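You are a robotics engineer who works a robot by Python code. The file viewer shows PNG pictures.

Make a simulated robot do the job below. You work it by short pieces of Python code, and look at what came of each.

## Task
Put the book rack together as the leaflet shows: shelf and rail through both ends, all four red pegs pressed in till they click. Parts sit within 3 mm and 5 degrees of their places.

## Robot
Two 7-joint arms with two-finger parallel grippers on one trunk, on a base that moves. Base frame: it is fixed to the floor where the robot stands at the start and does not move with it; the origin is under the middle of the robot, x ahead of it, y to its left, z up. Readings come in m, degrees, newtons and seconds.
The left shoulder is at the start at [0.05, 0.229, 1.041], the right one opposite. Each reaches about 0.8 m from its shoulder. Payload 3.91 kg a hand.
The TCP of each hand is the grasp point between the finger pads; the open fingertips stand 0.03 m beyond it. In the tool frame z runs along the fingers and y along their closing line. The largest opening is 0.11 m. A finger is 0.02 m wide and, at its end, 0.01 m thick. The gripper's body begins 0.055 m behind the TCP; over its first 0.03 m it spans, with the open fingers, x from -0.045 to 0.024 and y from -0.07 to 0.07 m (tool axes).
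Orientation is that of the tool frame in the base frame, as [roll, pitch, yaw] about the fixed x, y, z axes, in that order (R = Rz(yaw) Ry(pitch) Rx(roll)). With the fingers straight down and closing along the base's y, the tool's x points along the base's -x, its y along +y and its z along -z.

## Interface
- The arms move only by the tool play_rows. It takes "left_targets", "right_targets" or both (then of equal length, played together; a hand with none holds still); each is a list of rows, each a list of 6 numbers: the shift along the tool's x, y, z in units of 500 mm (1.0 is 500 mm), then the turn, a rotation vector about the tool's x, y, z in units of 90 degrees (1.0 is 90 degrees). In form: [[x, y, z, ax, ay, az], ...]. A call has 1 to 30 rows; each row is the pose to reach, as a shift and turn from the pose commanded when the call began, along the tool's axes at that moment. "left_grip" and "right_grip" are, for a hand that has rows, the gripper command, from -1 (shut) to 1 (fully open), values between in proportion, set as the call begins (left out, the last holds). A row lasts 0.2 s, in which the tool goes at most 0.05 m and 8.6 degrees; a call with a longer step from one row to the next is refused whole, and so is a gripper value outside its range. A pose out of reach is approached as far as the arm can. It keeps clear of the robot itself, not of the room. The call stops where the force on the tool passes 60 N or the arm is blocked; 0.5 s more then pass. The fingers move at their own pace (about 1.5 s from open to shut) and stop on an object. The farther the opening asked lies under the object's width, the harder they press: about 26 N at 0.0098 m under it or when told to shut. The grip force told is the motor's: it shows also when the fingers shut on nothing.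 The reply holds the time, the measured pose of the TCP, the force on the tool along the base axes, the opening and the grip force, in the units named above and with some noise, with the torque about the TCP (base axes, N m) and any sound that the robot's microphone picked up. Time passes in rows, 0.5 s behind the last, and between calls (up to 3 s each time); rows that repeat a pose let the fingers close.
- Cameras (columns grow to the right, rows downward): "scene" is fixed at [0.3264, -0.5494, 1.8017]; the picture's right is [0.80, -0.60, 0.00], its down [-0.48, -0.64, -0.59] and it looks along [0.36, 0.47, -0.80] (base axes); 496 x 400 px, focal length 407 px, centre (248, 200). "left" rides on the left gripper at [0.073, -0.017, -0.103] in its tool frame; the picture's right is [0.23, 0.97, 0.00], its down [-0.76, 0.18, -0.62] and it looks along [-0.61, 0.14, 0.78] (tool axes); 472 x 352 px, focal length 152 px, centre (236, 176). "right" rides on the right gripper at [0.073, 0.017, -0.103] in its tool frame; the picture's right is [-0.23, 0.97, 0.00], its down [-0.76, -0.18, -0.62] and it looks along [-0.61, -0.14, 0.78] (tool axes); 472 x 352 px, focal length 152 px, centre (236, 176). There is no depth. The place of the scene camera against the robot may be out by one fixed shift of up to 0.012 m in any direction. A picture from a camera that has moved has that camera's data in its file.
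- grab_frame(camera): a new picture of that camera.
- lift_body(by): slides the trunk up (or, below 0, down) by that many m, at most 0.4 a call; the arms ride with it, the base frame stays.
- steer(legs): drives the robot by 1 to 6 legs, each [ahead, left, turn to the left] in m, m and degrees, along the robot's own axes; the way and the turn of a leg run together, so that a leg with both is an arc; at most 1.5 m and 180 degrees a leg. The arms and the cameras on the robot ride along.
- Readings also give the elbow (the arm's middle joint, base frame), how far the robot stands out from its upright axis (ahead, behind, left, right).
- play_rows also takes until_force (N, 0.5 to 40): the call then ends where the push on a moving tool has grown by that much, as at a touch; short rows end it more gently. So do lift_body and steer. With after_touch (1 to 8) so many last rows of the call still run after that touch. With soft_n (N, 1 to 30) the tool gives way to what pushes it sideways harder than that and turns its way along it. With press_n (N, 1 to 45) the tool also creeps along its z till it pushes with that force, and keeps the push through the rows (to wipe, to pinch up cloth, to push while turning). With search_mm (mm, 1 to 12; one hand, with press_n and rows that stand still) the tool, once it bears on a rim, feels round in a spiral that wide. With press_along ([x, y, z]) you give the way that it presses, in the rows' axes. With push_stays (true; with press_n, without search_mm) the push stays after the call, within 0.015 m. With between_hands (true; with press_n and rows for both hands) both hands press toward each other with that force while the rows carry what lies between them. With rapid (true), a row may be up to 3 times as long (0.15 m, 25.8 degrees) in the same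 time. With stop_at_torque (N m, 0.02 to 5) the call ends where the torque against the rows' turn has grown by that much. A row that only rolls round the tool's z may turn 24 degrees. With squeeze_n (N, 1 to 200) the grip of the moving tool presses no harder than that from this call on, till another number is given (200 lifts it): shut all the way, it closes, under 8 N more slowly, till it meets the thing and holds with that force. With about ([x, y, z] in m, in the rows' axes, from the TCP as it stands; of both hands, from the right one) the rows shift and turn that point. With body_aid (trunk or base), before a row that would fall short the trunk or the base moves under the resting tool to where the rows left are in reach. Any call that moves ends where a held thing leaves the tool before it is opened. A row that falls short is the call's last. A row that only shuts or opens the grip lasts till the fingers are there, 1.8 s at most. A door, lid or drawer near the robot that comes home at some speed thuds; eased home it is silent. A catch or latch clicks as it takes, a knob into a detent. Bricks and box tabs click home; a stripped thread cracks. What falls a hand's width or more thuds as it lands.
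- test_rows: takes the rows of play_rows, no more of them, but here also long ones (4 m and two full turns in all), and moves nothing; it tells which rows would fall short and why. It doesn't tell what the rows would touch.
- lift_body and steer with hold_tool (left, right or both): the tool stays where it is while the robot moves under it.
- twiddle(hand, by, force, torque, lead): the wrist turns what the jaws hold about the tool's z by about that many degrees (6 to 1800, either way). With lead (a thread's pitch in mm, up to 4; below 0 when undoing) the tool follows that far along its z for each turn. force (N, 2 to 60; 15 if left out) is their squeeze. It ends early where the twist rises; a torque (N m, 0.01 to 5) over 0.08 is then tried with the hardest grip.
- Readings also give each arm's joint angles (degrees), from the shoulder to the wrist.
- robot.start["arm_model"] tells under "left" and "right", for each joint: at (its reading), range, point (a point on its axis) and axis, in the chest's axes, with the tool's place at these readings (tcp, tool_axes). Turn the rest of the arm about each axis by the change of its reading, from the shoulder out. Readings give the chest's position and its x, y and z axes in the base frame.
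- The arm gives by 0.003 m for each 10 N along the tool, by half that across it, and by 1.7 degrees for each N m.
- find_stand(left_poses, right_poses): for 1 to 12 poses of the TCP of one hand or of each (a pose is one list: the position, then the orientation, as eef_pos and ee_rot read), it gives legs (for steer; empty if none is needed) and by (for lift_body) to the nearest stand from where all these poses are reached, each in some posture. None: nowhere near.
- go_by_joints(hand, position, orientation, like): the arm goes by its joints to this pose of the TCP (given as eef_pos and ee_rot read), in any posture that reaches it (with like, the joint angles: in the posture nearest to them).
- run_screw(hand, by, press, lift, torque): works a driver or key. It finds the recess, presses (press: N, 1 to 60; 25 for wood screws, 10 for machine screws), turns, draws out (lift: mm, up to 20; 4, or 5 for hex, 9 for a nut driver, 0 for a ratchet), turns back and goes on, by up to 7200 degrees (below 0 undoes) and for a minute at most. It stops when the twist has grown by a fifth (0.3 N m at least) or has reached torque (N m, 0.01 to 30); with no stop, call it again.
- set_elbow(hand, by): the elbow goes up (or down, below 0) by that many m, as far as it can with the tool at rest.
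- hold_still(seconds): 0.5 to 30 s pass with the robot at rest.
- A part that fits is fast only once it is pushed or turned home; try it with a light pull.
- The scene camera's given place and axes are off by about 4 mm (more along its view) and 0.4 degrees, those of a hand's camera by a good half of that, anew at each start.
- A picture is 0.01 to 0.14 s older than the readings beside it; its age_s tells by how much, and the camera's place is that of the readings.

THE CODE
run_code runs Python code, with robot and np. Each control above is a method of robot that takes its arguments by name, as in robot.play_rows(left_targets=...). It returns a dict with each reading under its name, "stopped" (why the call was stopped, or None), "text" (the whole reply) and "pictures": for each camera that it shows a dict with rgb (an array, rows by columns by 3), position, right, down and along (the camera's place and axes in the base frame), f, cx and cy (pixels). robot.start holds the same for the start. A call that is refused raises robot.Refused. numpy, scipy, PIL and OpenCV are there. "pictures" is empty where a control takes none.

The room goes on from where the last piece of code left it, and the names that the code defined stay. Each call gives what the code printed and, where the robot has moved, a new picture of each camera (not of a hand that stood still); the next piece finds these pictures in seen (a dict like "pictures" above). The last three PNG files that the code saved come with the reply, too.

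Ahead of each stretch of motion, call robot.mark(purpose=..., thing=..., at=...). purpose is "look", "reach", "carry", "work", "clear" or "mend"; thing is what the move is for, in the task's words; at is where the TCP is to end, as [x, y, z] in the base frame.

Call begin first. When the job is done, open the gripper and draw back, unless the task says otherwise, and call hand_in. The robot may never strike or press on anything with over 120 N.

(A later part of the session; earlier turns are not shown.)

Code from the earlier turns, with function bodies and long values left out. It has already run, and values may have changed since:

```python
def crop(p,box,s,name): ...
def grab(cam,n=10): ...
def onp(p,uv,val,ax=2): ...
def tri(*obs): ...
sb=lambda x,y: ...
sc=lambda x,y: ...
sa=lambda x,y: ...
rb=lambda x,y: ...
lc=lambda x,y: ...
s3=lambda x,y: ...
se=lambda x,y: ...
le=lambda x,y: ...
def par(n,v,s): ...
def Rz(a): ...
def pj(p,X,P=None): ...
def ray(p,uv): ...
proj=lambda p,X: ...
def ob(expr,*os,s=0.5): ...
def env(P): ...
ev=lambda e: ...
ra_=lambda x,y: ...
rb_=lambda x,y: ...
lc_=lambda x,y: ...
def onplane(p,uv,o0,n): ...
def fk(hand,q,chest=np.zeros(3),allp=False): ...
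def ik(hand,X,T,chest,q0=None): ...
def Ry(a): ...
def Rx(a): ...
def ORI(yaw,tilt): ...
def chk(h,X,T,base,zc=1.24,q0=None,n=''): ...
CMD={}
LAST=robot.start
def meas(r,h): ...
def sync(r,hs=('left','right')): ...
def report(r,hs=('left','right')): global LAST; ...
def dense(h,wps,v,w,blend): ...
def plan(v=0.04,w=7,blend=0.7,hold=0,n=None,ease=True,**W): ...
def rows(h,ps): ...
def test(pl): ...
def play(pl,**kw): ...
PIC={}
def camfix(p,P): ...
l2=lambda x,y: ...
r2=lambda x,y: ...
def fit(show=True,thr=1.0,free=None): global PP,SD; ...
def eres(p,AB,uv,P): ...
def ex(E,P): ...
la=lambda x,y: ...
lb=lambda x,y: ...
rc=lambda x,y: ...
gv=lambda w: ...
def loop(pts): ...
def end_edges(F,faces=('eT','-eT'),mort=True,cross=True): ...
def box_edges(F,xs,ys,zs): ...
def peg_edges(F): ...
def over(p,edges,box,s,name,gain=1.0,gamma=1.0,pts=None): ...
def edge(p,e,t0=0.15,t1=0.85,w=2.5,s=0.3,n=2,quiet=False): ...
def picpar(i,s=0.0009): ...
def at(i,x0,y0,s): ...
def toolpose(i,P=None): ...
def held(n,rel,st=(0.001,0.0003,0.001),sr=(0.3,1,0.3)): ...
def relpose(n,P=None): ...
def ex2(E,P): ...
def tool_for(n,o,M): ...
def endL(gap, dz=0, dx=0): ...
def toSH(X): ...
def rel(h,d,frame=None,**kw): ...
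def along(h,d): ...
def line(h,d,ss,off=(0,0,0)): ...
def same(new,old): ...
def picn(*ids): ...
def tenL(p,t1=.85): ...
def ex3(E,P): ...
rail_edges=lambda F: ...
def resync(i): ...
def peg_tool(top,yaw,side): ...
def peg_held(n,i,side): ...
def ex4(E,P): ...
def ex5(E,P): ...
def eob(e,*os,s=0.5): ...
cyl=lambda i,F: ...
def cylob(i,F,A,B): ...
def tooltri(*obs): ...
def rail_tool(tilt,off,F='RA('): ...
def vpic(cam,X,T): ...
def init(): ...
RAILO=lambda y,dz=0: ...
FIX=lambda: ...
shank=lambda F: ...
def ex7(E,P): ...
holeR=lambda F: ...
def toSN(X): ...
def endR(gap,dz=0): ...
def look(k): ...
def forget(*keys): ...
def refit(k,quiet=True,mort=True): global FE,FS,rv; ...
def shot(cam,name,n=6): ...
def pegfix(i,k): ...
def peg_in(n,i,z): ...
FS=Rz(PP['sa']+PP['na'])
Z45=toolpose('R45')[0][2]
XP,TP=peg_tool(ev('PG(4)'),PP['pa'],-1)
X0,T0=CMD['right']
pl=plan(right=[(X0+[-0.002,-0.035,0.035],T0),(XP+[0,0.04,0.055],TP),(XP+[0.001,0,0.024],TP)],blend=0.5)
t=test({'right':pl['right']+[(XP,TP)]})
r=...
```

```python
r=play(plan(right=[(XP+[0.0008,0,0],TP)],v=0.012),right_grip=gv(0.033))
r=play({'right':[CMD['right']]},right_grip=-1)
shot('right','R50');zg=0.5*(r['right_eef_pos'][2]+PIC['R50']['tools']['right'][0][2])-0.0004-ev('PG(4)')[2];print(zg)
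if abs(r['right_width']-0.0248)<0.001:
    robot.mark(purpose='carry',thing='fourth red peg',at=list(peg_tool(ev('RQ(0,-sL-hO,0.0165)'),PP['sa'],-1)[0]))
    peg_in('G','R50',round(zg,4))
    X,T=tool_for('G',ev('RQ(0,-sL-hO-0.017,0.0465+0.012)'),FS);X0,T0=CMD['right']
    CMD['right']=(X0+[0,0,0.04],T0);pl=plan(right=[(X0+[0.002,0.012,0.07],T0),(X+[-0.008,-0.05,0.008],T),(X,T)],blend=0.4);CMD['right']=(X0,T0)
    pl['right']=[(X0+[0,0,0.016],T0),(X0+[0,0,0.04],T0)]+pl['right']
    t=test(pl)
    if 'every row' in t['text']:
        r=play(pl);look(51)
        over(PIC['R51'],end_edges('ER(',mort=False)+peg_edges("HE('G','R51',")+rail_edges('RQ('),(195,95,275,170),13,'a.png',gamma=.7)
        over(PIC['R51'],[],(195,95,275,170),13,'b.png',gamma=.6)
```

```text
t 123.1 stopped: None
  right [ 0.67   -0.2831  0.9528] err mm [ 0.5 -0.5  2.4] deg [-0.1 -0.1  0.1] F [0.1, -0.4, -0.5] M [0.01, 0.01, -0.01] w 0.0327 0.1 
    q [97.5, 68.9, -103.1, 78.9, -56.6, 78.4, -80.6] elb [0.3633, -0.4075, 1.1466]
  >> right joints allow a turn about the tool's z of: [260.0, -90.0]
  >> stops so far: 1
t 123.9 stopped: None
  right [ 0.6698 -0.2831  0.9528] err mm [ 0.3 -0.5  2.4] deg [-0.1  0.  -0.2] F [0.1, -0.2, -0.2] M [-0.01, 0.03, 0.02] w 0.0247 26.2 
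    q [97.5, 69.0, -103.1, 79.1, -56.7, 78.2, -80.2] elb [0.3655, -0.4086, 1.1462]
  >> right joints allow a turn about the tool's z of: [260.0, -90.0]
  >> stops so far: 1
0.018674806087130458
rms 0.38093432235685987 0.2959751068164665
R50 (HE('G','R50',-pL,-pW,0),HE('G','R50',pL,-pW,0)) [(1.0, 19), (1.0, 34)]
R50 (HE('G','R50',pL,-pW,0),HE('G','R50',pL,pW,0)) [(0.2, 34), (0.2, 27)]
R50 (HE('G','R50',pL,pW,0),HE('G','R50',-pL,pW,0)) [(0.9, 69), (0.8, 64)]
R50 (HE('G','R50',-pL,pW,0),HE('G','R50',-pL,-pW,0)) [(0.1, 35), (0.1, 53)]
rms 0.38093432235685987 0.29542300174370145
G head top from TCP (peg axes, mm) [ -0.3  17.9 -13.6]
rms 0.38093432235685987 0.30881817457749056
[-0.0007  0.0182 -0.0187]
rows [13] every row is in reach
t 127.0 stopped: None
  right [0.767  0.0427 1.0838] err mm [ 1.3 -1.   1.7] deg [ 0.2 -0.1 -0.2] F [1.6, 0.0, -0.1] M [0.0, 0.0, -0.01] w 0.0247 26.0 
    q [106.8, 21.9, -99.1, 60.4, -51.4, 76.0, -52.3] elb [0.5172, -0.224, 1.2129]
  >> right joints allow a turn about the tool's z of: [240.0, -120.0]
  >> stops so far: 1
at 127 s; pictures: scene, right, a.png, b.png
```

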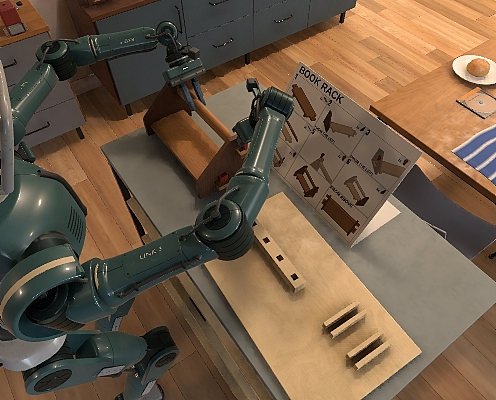

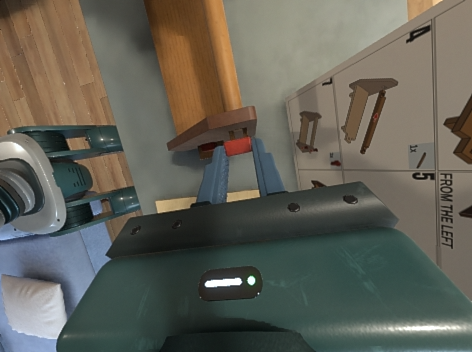

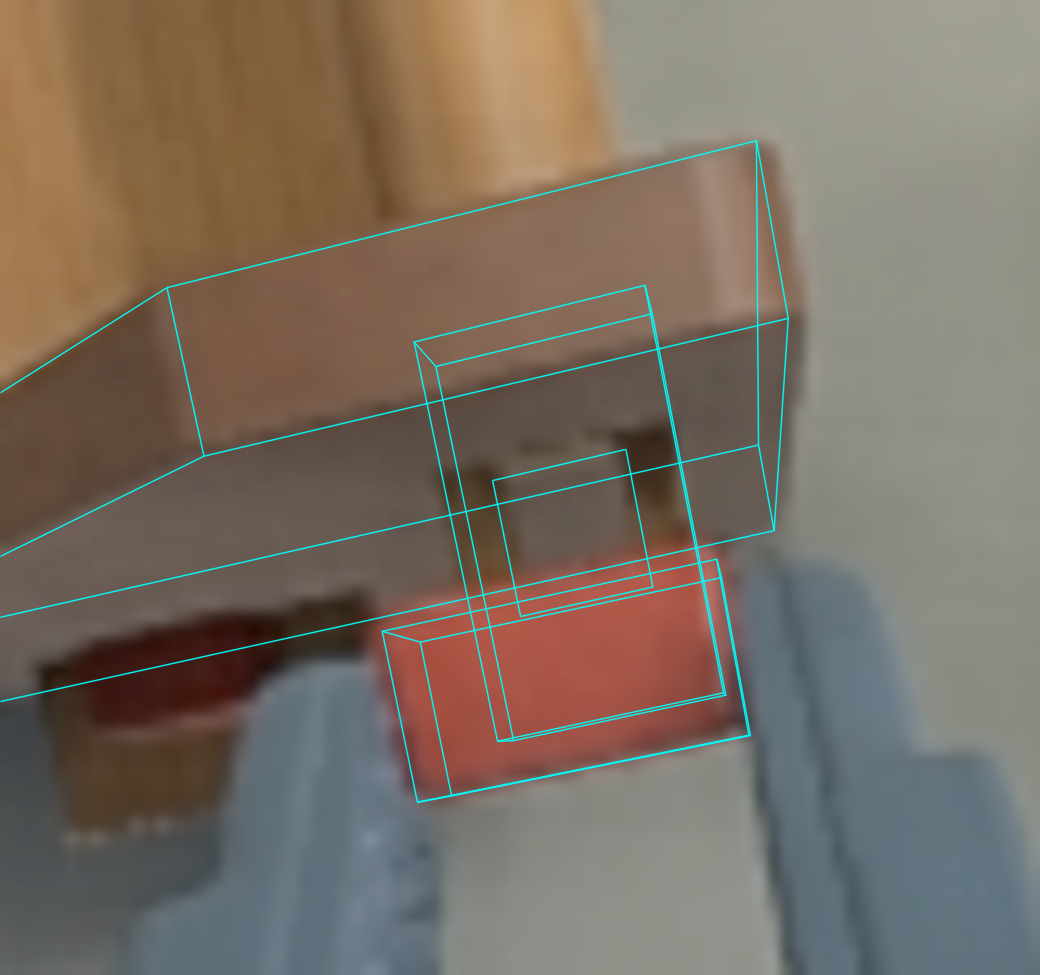

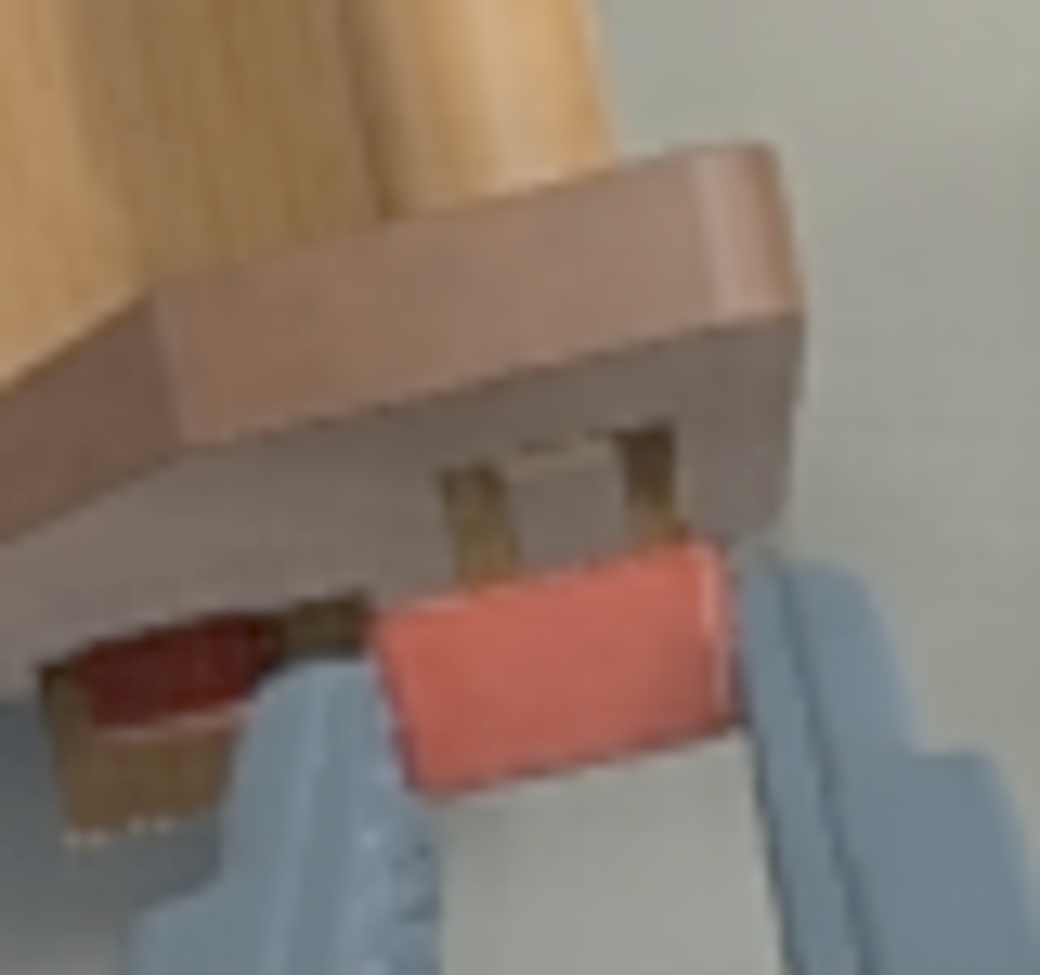

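```python
b=at('R51',195,95,13);zr=PP['zt']+PP['sh']+0.0815
pts=[toSN(onp(*b(*q),zr)) for q in [(507,515),(630,490),(470,470),(645,432)]];print(pts)
forget("HE('G'");fG=[f'G{a}{k}' for a in 'tr' for k in range(3)]
for it in range(2):
    for e in peg_edges("HE('G','R51',")[:4]: edge(PIC['R51'],e,w=2.2,quiet=it==0)
    fit(show=False,thr=3,free=fG)
top=toSN(ev("HE('G','R51')"));tip=toSN(ev("HE('G','R51',0,0,-0.047)"));print(top,tip,toSN(onp(*b(566,672),ev("HE('G','R51')")[2])))
print('end top outer',toSN(onp(*b(450,388),ev('ER(0,0,eH)')[2])),toolpose('R51')[0])
```

```text
[array([  57.4, -169.3,   81.5]), array([  70.1, -169.5,   81.5]), array([  54.7, -164.1,   81.5]), array([  72.7, -164.3,   81.5])]
rms 0.38093432235685987 0.29834018419702474
R51 (HE('G','R51',-pL,-pW,0),HE('G','R51',pL,-pW,0)) [(0.9, 55), (0.8, 62)]
R51 (HE('G','R51',pL,-pW,0),HE('G','R51',pL,pW,0)) [(1.1, 37), (0.1, 41)]
R51 (HE('G','R51',pL,pW,0),HE('G','R51',-pL,pW,0)) [(0.7, 34), (0.9, 42)]
R51 (HE('G','R51',-pL,pW,0),HE('G','R51',-pL,-pW,0)) [(0.4, 38), (0.3, 50)]
rms 0.38093432235685987 0.2979707761045116
[  64.8 -189.   139.8] [  64.9 -188.9   92.8] [  65.4 -188.9  139.8]
end top outer [  59.  -163.8  121.2] [0.7671 0.0437 1.0828]
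at 127 s; pictures: none, as the robot has not moved
```

```python
X0,T0=CMD['right'];off=FS@[-0.001,0.0167,0];Z51=0.5*(toolpose('R51')[0][2]+LAST['right_eef_pos'][2])
ps=[(X0+off*.55+[0,0,-.002],T0),(X0+off+[0,0,-.005],T0)]+[(X0+off+[0,0,-s/1000],T0) for s in (8,11,14,17,20,23,26,29,31.5)]
r=play({'right':ps},until_force=6);print('down',(Z51-r['right_eef_pos'][2])*1000);report(r,['left'])
shot('right','R52');over(PIC['R52'],[],(200,105,280,175),11,'b.png',gamma=.6)
```

```text
t 129.9 stopped: None
  right [0.766  0.06   1.0537] err mm [ 1.  -0.4  3.1] deg [ 0.2 -0.2 -0.1] F [-0.2, 0.0, 3.4] M [0.07, -0.01, 0.01] w 0.0247 25.8 
    q [104.1, 20.8, -99.5, 62.2, -53.0, 72.0, -51.3] elb [0.5221, -0.2157, 1.2008]
  >> right joints allow a turn about the tool's z of: [240.0, -120.0]
  >> stops so far: 1
down 29.583274253907057
t 129.9 stopped: None
  left [0.7693 0.3123 1.0238] err mm [ 0.1  2.1 -1.1] deg [ 0.3 -0.1  0.3] F [-0.4, 0.4, 0.0] M [0.0, 0.02, 0.03] w 0.0237 26.3 
    q [97.2, 39.3, -95.3, 59.8, -49.0, 80.0, -73.2] elb [0.483, 0.5152, 1.1618]
  >> right joints allow a turn about the tool's z of: [240.0, -120.0]
  >> stops so far: 1
at 130 s; pictures: scene, right, b.png
```

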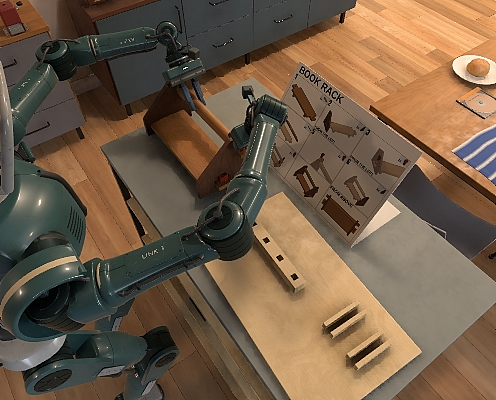

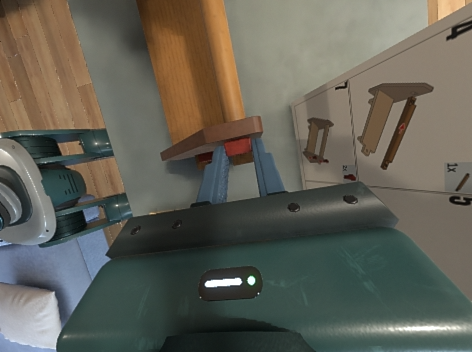

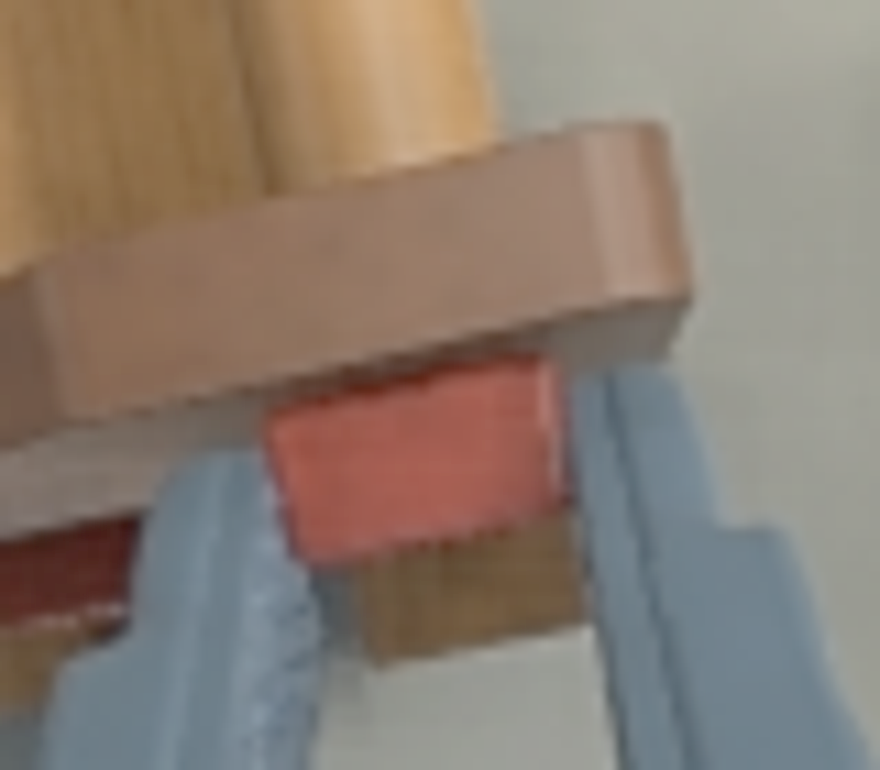

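```python
robot.mark(purpose='work',thing='fourth red peg',at=list(CMD['right'][0]-[0,0,0.0105]))
r=play({'right':[CMD['right']]*6},press_n=22,press_along=along('right',[0,0,-1]));print('down',(Z51-r['right_eef_pos'][2])*1000);report(r,['left'])
if 'snap' in r['text']:
    r=play(line('right',[0,0,1],[6,11,13.3,13.3,13.3]));print('down',(Z51-r['right_eef_pos'][2])*1000);report(r,['left'])
shot('right','R53');over(PIC['R53'],[],(200,105,280,175),11,'b.png',gamma=.6)
```

```text
t 131.5 stopped: None
  right [0.7657 0.0599 1.0389] err mm [  0.7  -0.5 -11.7] deg [ 0.9 -0.5 -0.2] F [-1.9, -1.5, 15.7] M [0.18, 0.09, 0.07] w 0.0247 25.8 
    q [102.5, 21.5, -99.5, 63.3, -53.7, 70.1, -51.7] elb [0.5247, -0.2193, 1.1921]
  >> right joints allow a turn about the tool's z of: [240.0, -120.0]
  >> heard: snap
  >> stops so far: 1
down 44.3832742539072
t 131.5 stopped: None
  left [0.7692 0.312  1.0247] err mm [ 0.   1.8 -0.2] deg [ 0.5 -0.2  0.4] F [0.7, -0.1, -0.8] M [0.15, 0.01, 0.11] w 0.0237 26.2 
    q [97.2, 39.3, -95.4, 59.9, -49.1, 79.9, -73.1] elb [0.483, 0.5152, 1.1618]
  >> right joints allow a turn about the tool's z of: [240.0, -120.0]
  >> heard: snap
  >> stops so far: 1
t 132.6 stopped: None
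  right [0.7656 0.0606 1.0414] err mm [ -0.1   0.7 -10.8] deg [-0.1 -0.  -0. ] F [0.7, 1.8, -4.6] M [-0.05, 0.0, 0.03] w 0.0247 25.7 
    q [102.9, 20.9, -99.5, 62.5, -53.8, 71.3, -51.5] elb [0.5246, -0.2166, 1.1951]
  >> right joints allow a turn about the tool's z of: [240.0, -120.0]
  >> stops so far: 1
down 41.88327425390703
t 132.6 stopped: None
  left [0.7687 0.3119 1.024 ] err mm [-0.5  1.7 -0.9] deg [-0.  -0.1  0.3] F [-1.2, -1.4, 0.4] M [-0.1, 0.04, 0.07] w 0.0237 25.6 
    q [97.2, 39.4, -95.2, 59.9, -48.8, 79.9, -73.2] elb [0.4826, 0.5138, 1.1607]
  >> right joints allow a turn about the tool's z of: [240.0, -120.0]
  >> stops so far: 1
at 133 s; pictures: scene, right, b.png
```

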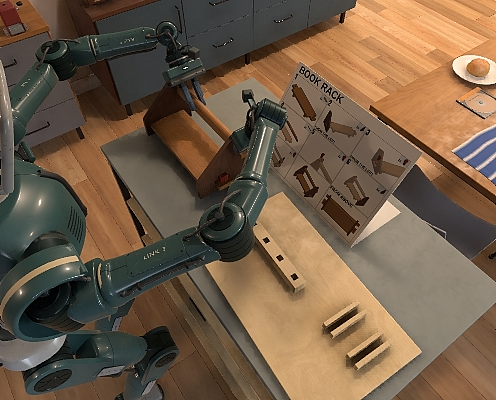

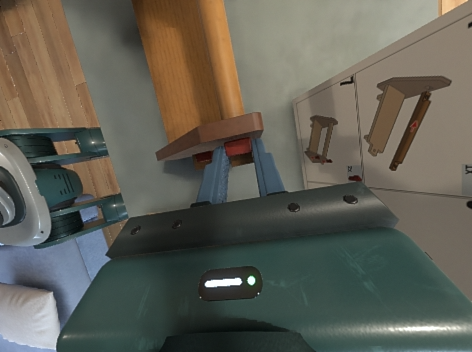

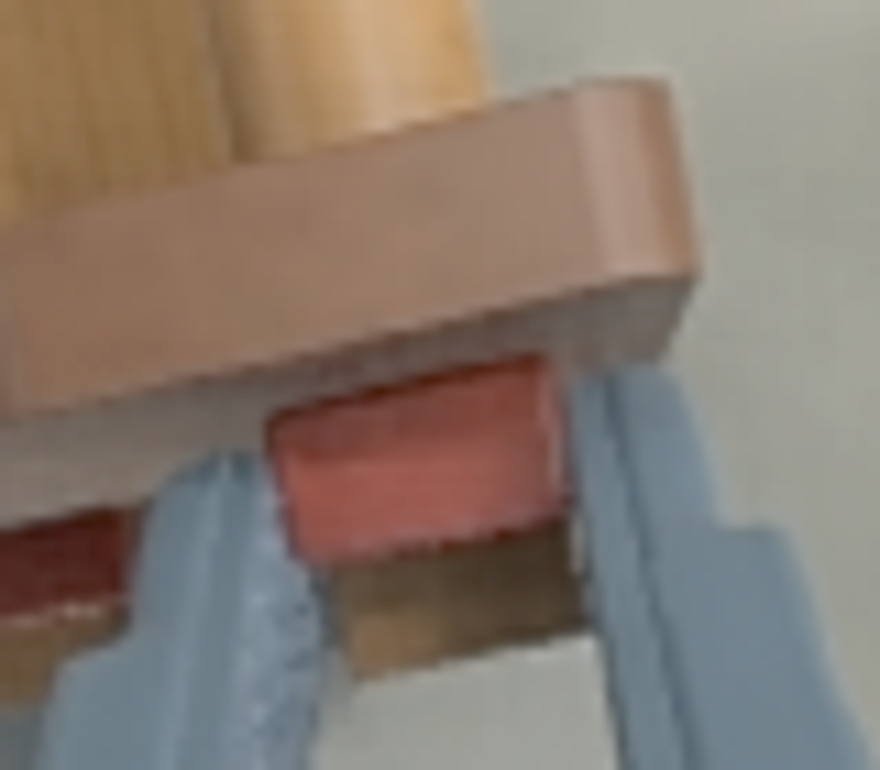

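```python
robot.mark(purpose='clear',thing='last red peg and rail',at=[0.7656,0.0606,1.041])
r=play(line('right',[0,0,-1],[4,8]))
r=play({'left':[CMD['left']],'right':[CMD['right']]},left_grip=gv(0.045),right_grip=gv(0.04))
sync(r)
XL,TL=CMD['left'];XR,TR=CMD['right']
pl=plan(left=[(XL+np.array([0,0.0,0.075]),TL),(np.array([0.6,0.35,1.18]),TL)],right=[(XR+np.array([0,-0.03,0.055]),TR),(np.array([0.6,-0.1,1.17]),TR)])
test(pl)
for a,b in zip(pl['left'],pl['right']): print(a[0].round(3),b[0].round(3))
```

```text
t 133.2 stopped: None
  right [0.7662 0.0593 1.0402] err mm [ 0.5 -0.6 -4. ] deg [ 0.4 -0.2 -0.2] F [0.2, 1.2, 6.3] M [0.11, 0.0, 0.07] w 0.0247 26.2 
    q [102.6, 21.3, -99.4, 63.0, -54.0, 70.6, -51.5] elb [0.5228, -0.2176, 1.1935]
  >> right joints allow a turn about the tool's z of: [240.0, -120.0]
  >> stops so far: 1
t 134.4 stopped: None
  left [0.7688 0.3122 1.0236] err mm [-0.4  2.  -1.3] deg [ 0.4 -0.1  0.4] F [-0.3, 0.5, -0.7] M [0.0, 0.01, -0.01] w 0.0454 0.2 
    q [97.2, 39.4, -95.3, 60.0, -49.0, 79.9, -73.1] elb [0.4806, 0.5152, 1.161]
  right [0.7664 0.0591 1.0404] err mm [ 0.7 -0.8 -3.8] deg [ 0.5 -0.2 -0.2] F [0.5, -0.8, 0.0] M [-0.01, 0.0, 0.02] w 0.04 0.1 
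    q [102.6, 21.3, -99.3, 63.1, -54.0, 70.6, -51.5] elb [0.5228, -0.2176, 1.1935]
  >> left joints allow a turn about the tool's z of: [100.0, -260.0]
  >> right joints allow a turn about the tool's z of: [240.0, -120.0]
  >> stops so far: 1
rows [9, 9] every row is in reach
[0.769 0.312 1.042] [0.766 0.049 1.058]
[0.766 0.313 1.075] [0.76  0.031 1.086]
[0.753 0.316 1.1  ] [0.742 0.011 1.105]
[0.728 0.321 1.118] [ 0.716 -0.01   1.118]
[0.698 0.328 1.133] [ 0.689 -0.031  1.13 ]
[0.668 0.335 1.147] [ 0.661 -0.052  1.142]
[0.638 0.342 1.162] [ 0.634 -0.074  1.155]
[0.612 0.347 1.174] [ 0.611 -0.092  1.165]
[0.6  0.35 1.18] [ 0.6  -0.1   1.17]
at 134 s; pictures: scene, right, left
```

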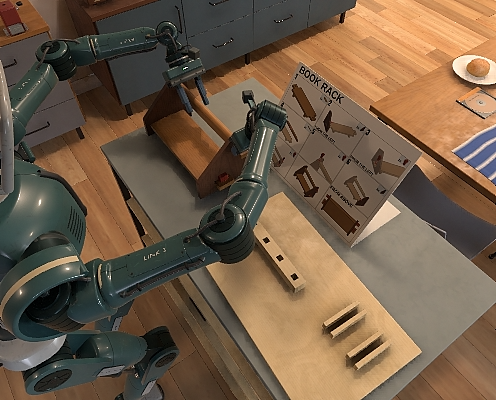

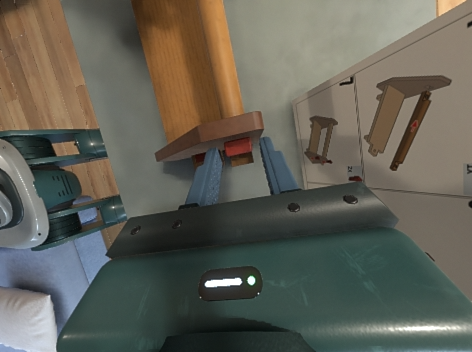

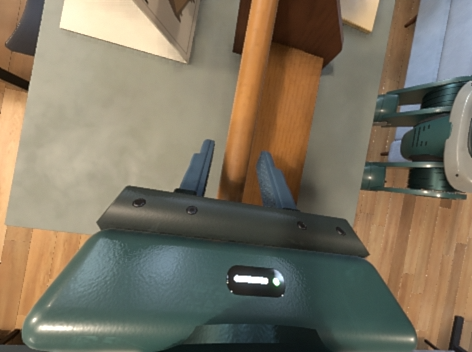

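```python
robot.mark(purpose='clear',thing='book rack',at=[0.6,-0.1,1.17])
r=play(pl)
shot('scene','fin')
crop(PIC['fin'],(120,55,280,215),6,'a.png')
```

```text
t 136.8 stopped: None
  left [0.6013 0.3508 1.1801] err mm [1.3 0.8 0.1] deg [-0.1  0.  -0.1] F [0.0, 0.3, 0.4] M [-0.03, 0.05, 0.0] w 0.0454 0.0 
    q [117.1, 64.5, -88.4, 95.4, -44.3, 91.2, -49.5] elb [0.3655, 0.6032, 1.1977]
  right [ 0.6008 -0.0983  1.1675] err mm [ 0.8  1.7 -2.5] deg [-0.4  0.2  0.1] F [0.3, -0.2, 0.1] M [0.01, -0.02, 0.0] w 0.04 0.1 
    q [121.5, 58.7, -93.5, 100.4, -48.5, 86.8, -40.5] elb [0.3863, -0.3808, 1.2244]
  >> left joints allow a turn about the tool's z of: [130.0, -240.0]
  >> right joints allow a turn about the tool's z of: [230.0, -140.0]
  >> stops so far: 1
at 137 s; pictures: scene, right, left, a.png
```

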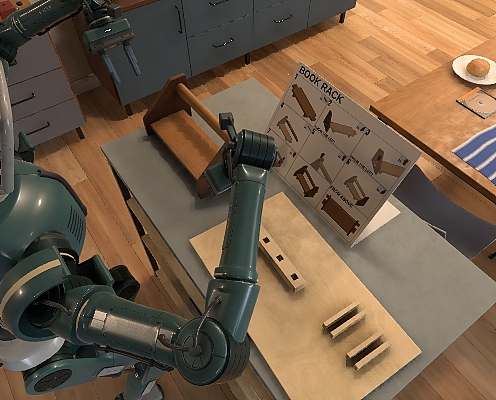

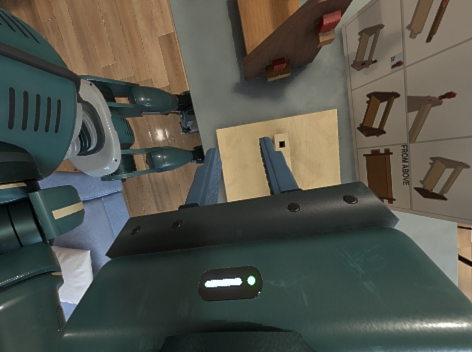

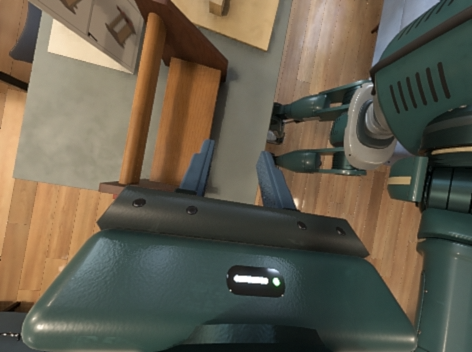

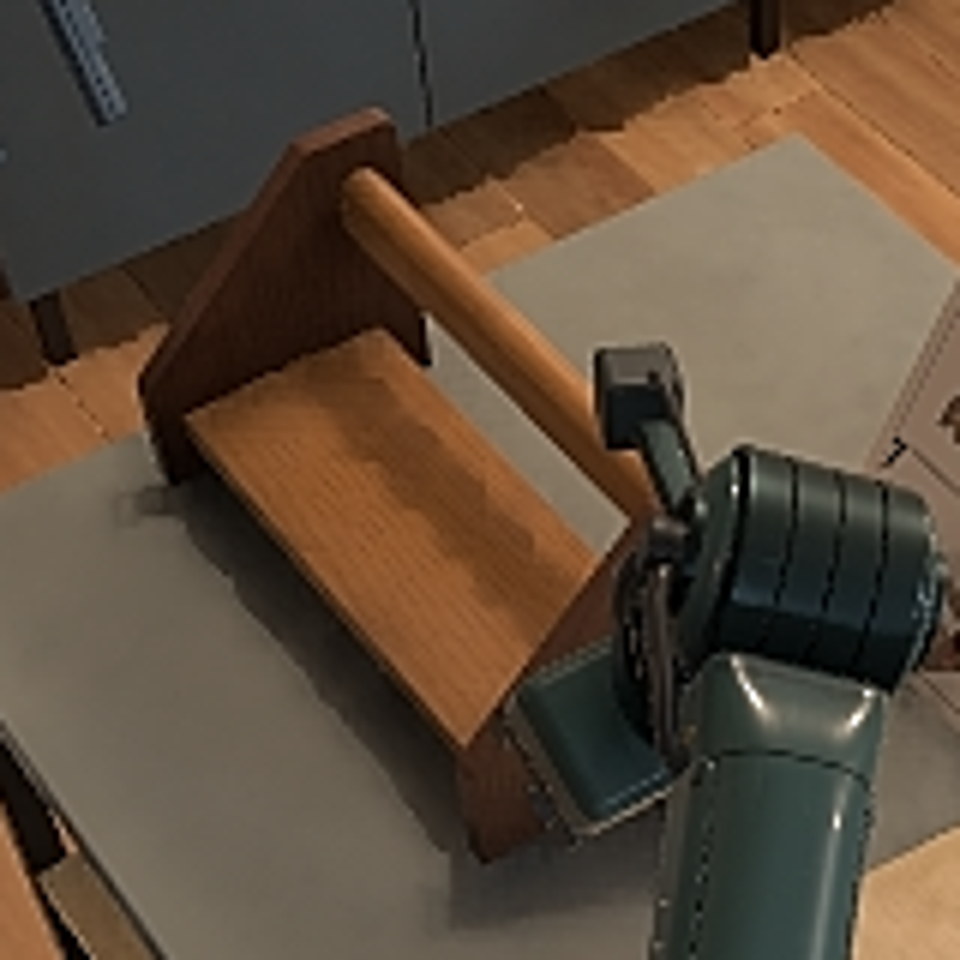

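```python
shot('right','finR');shot('left','finL')
crop(PIC['finR'],(225,0,365,100),7,'a.png')
crop(PIC['finL'],(80,0,250,215),5,'b.png')
crop(PIC['fin'],(265,55,420,250),6,'c.png')
```

```text
at 137 s; pictures: a.png, b.png, c.png
```

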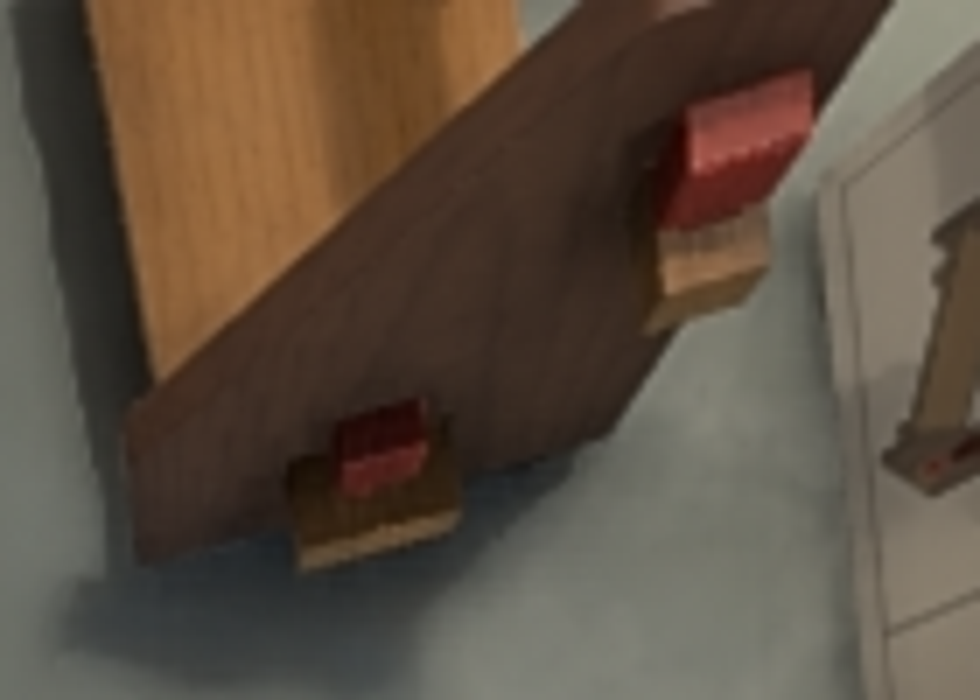

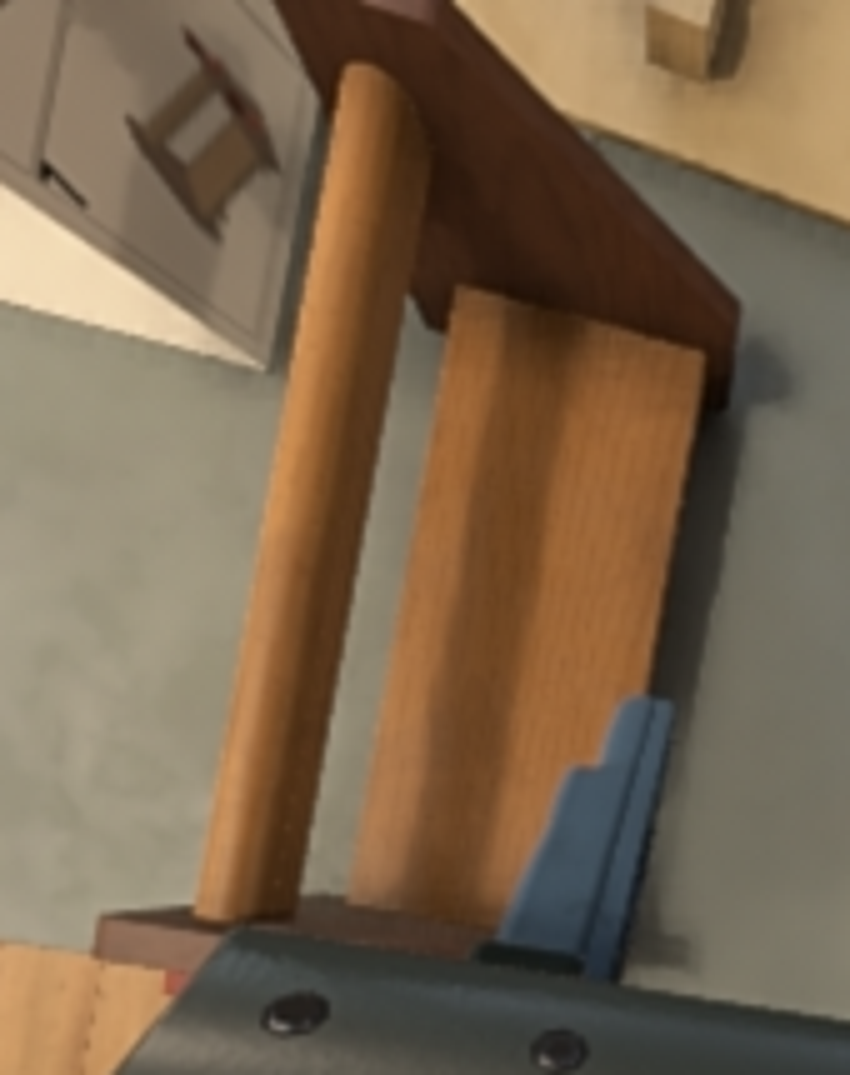

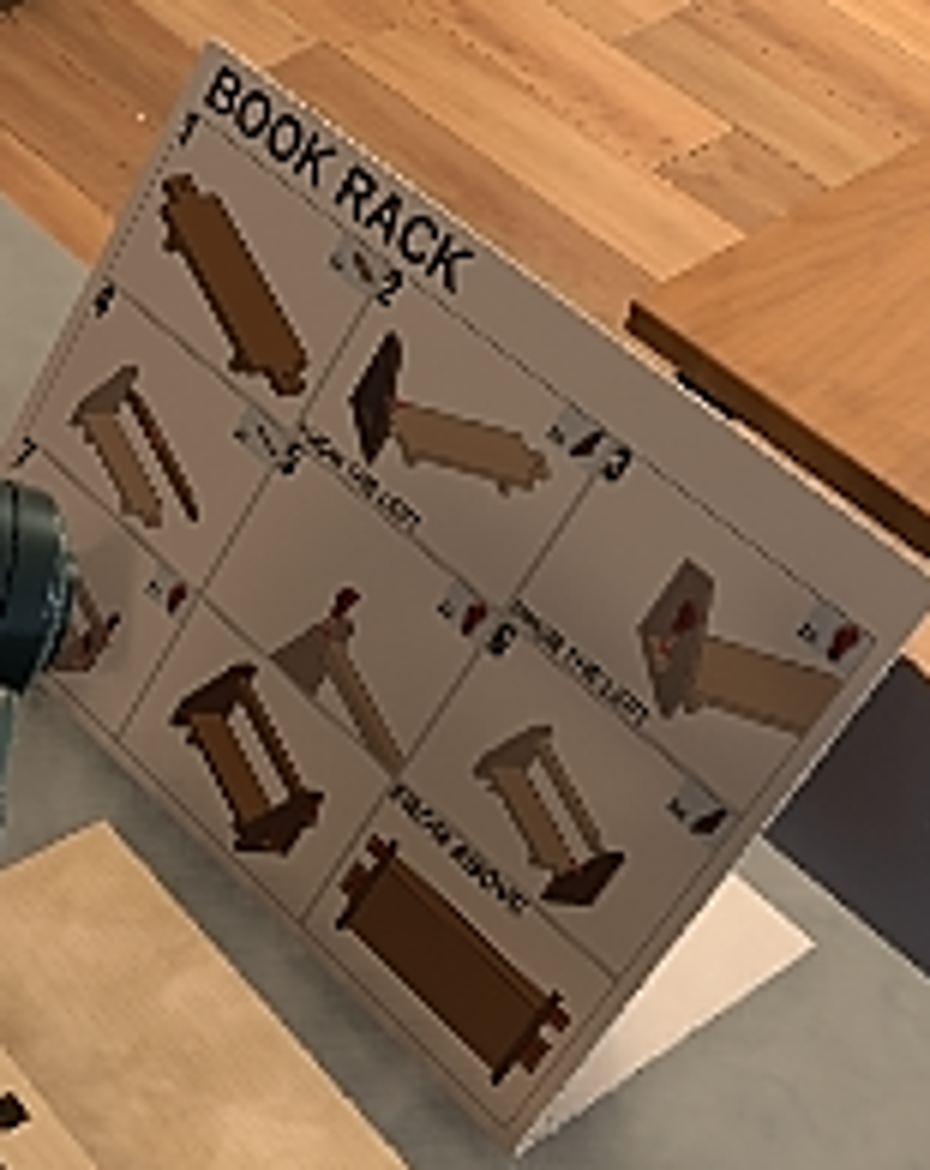

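Request:
hand_in()

```text
Handed in.
```

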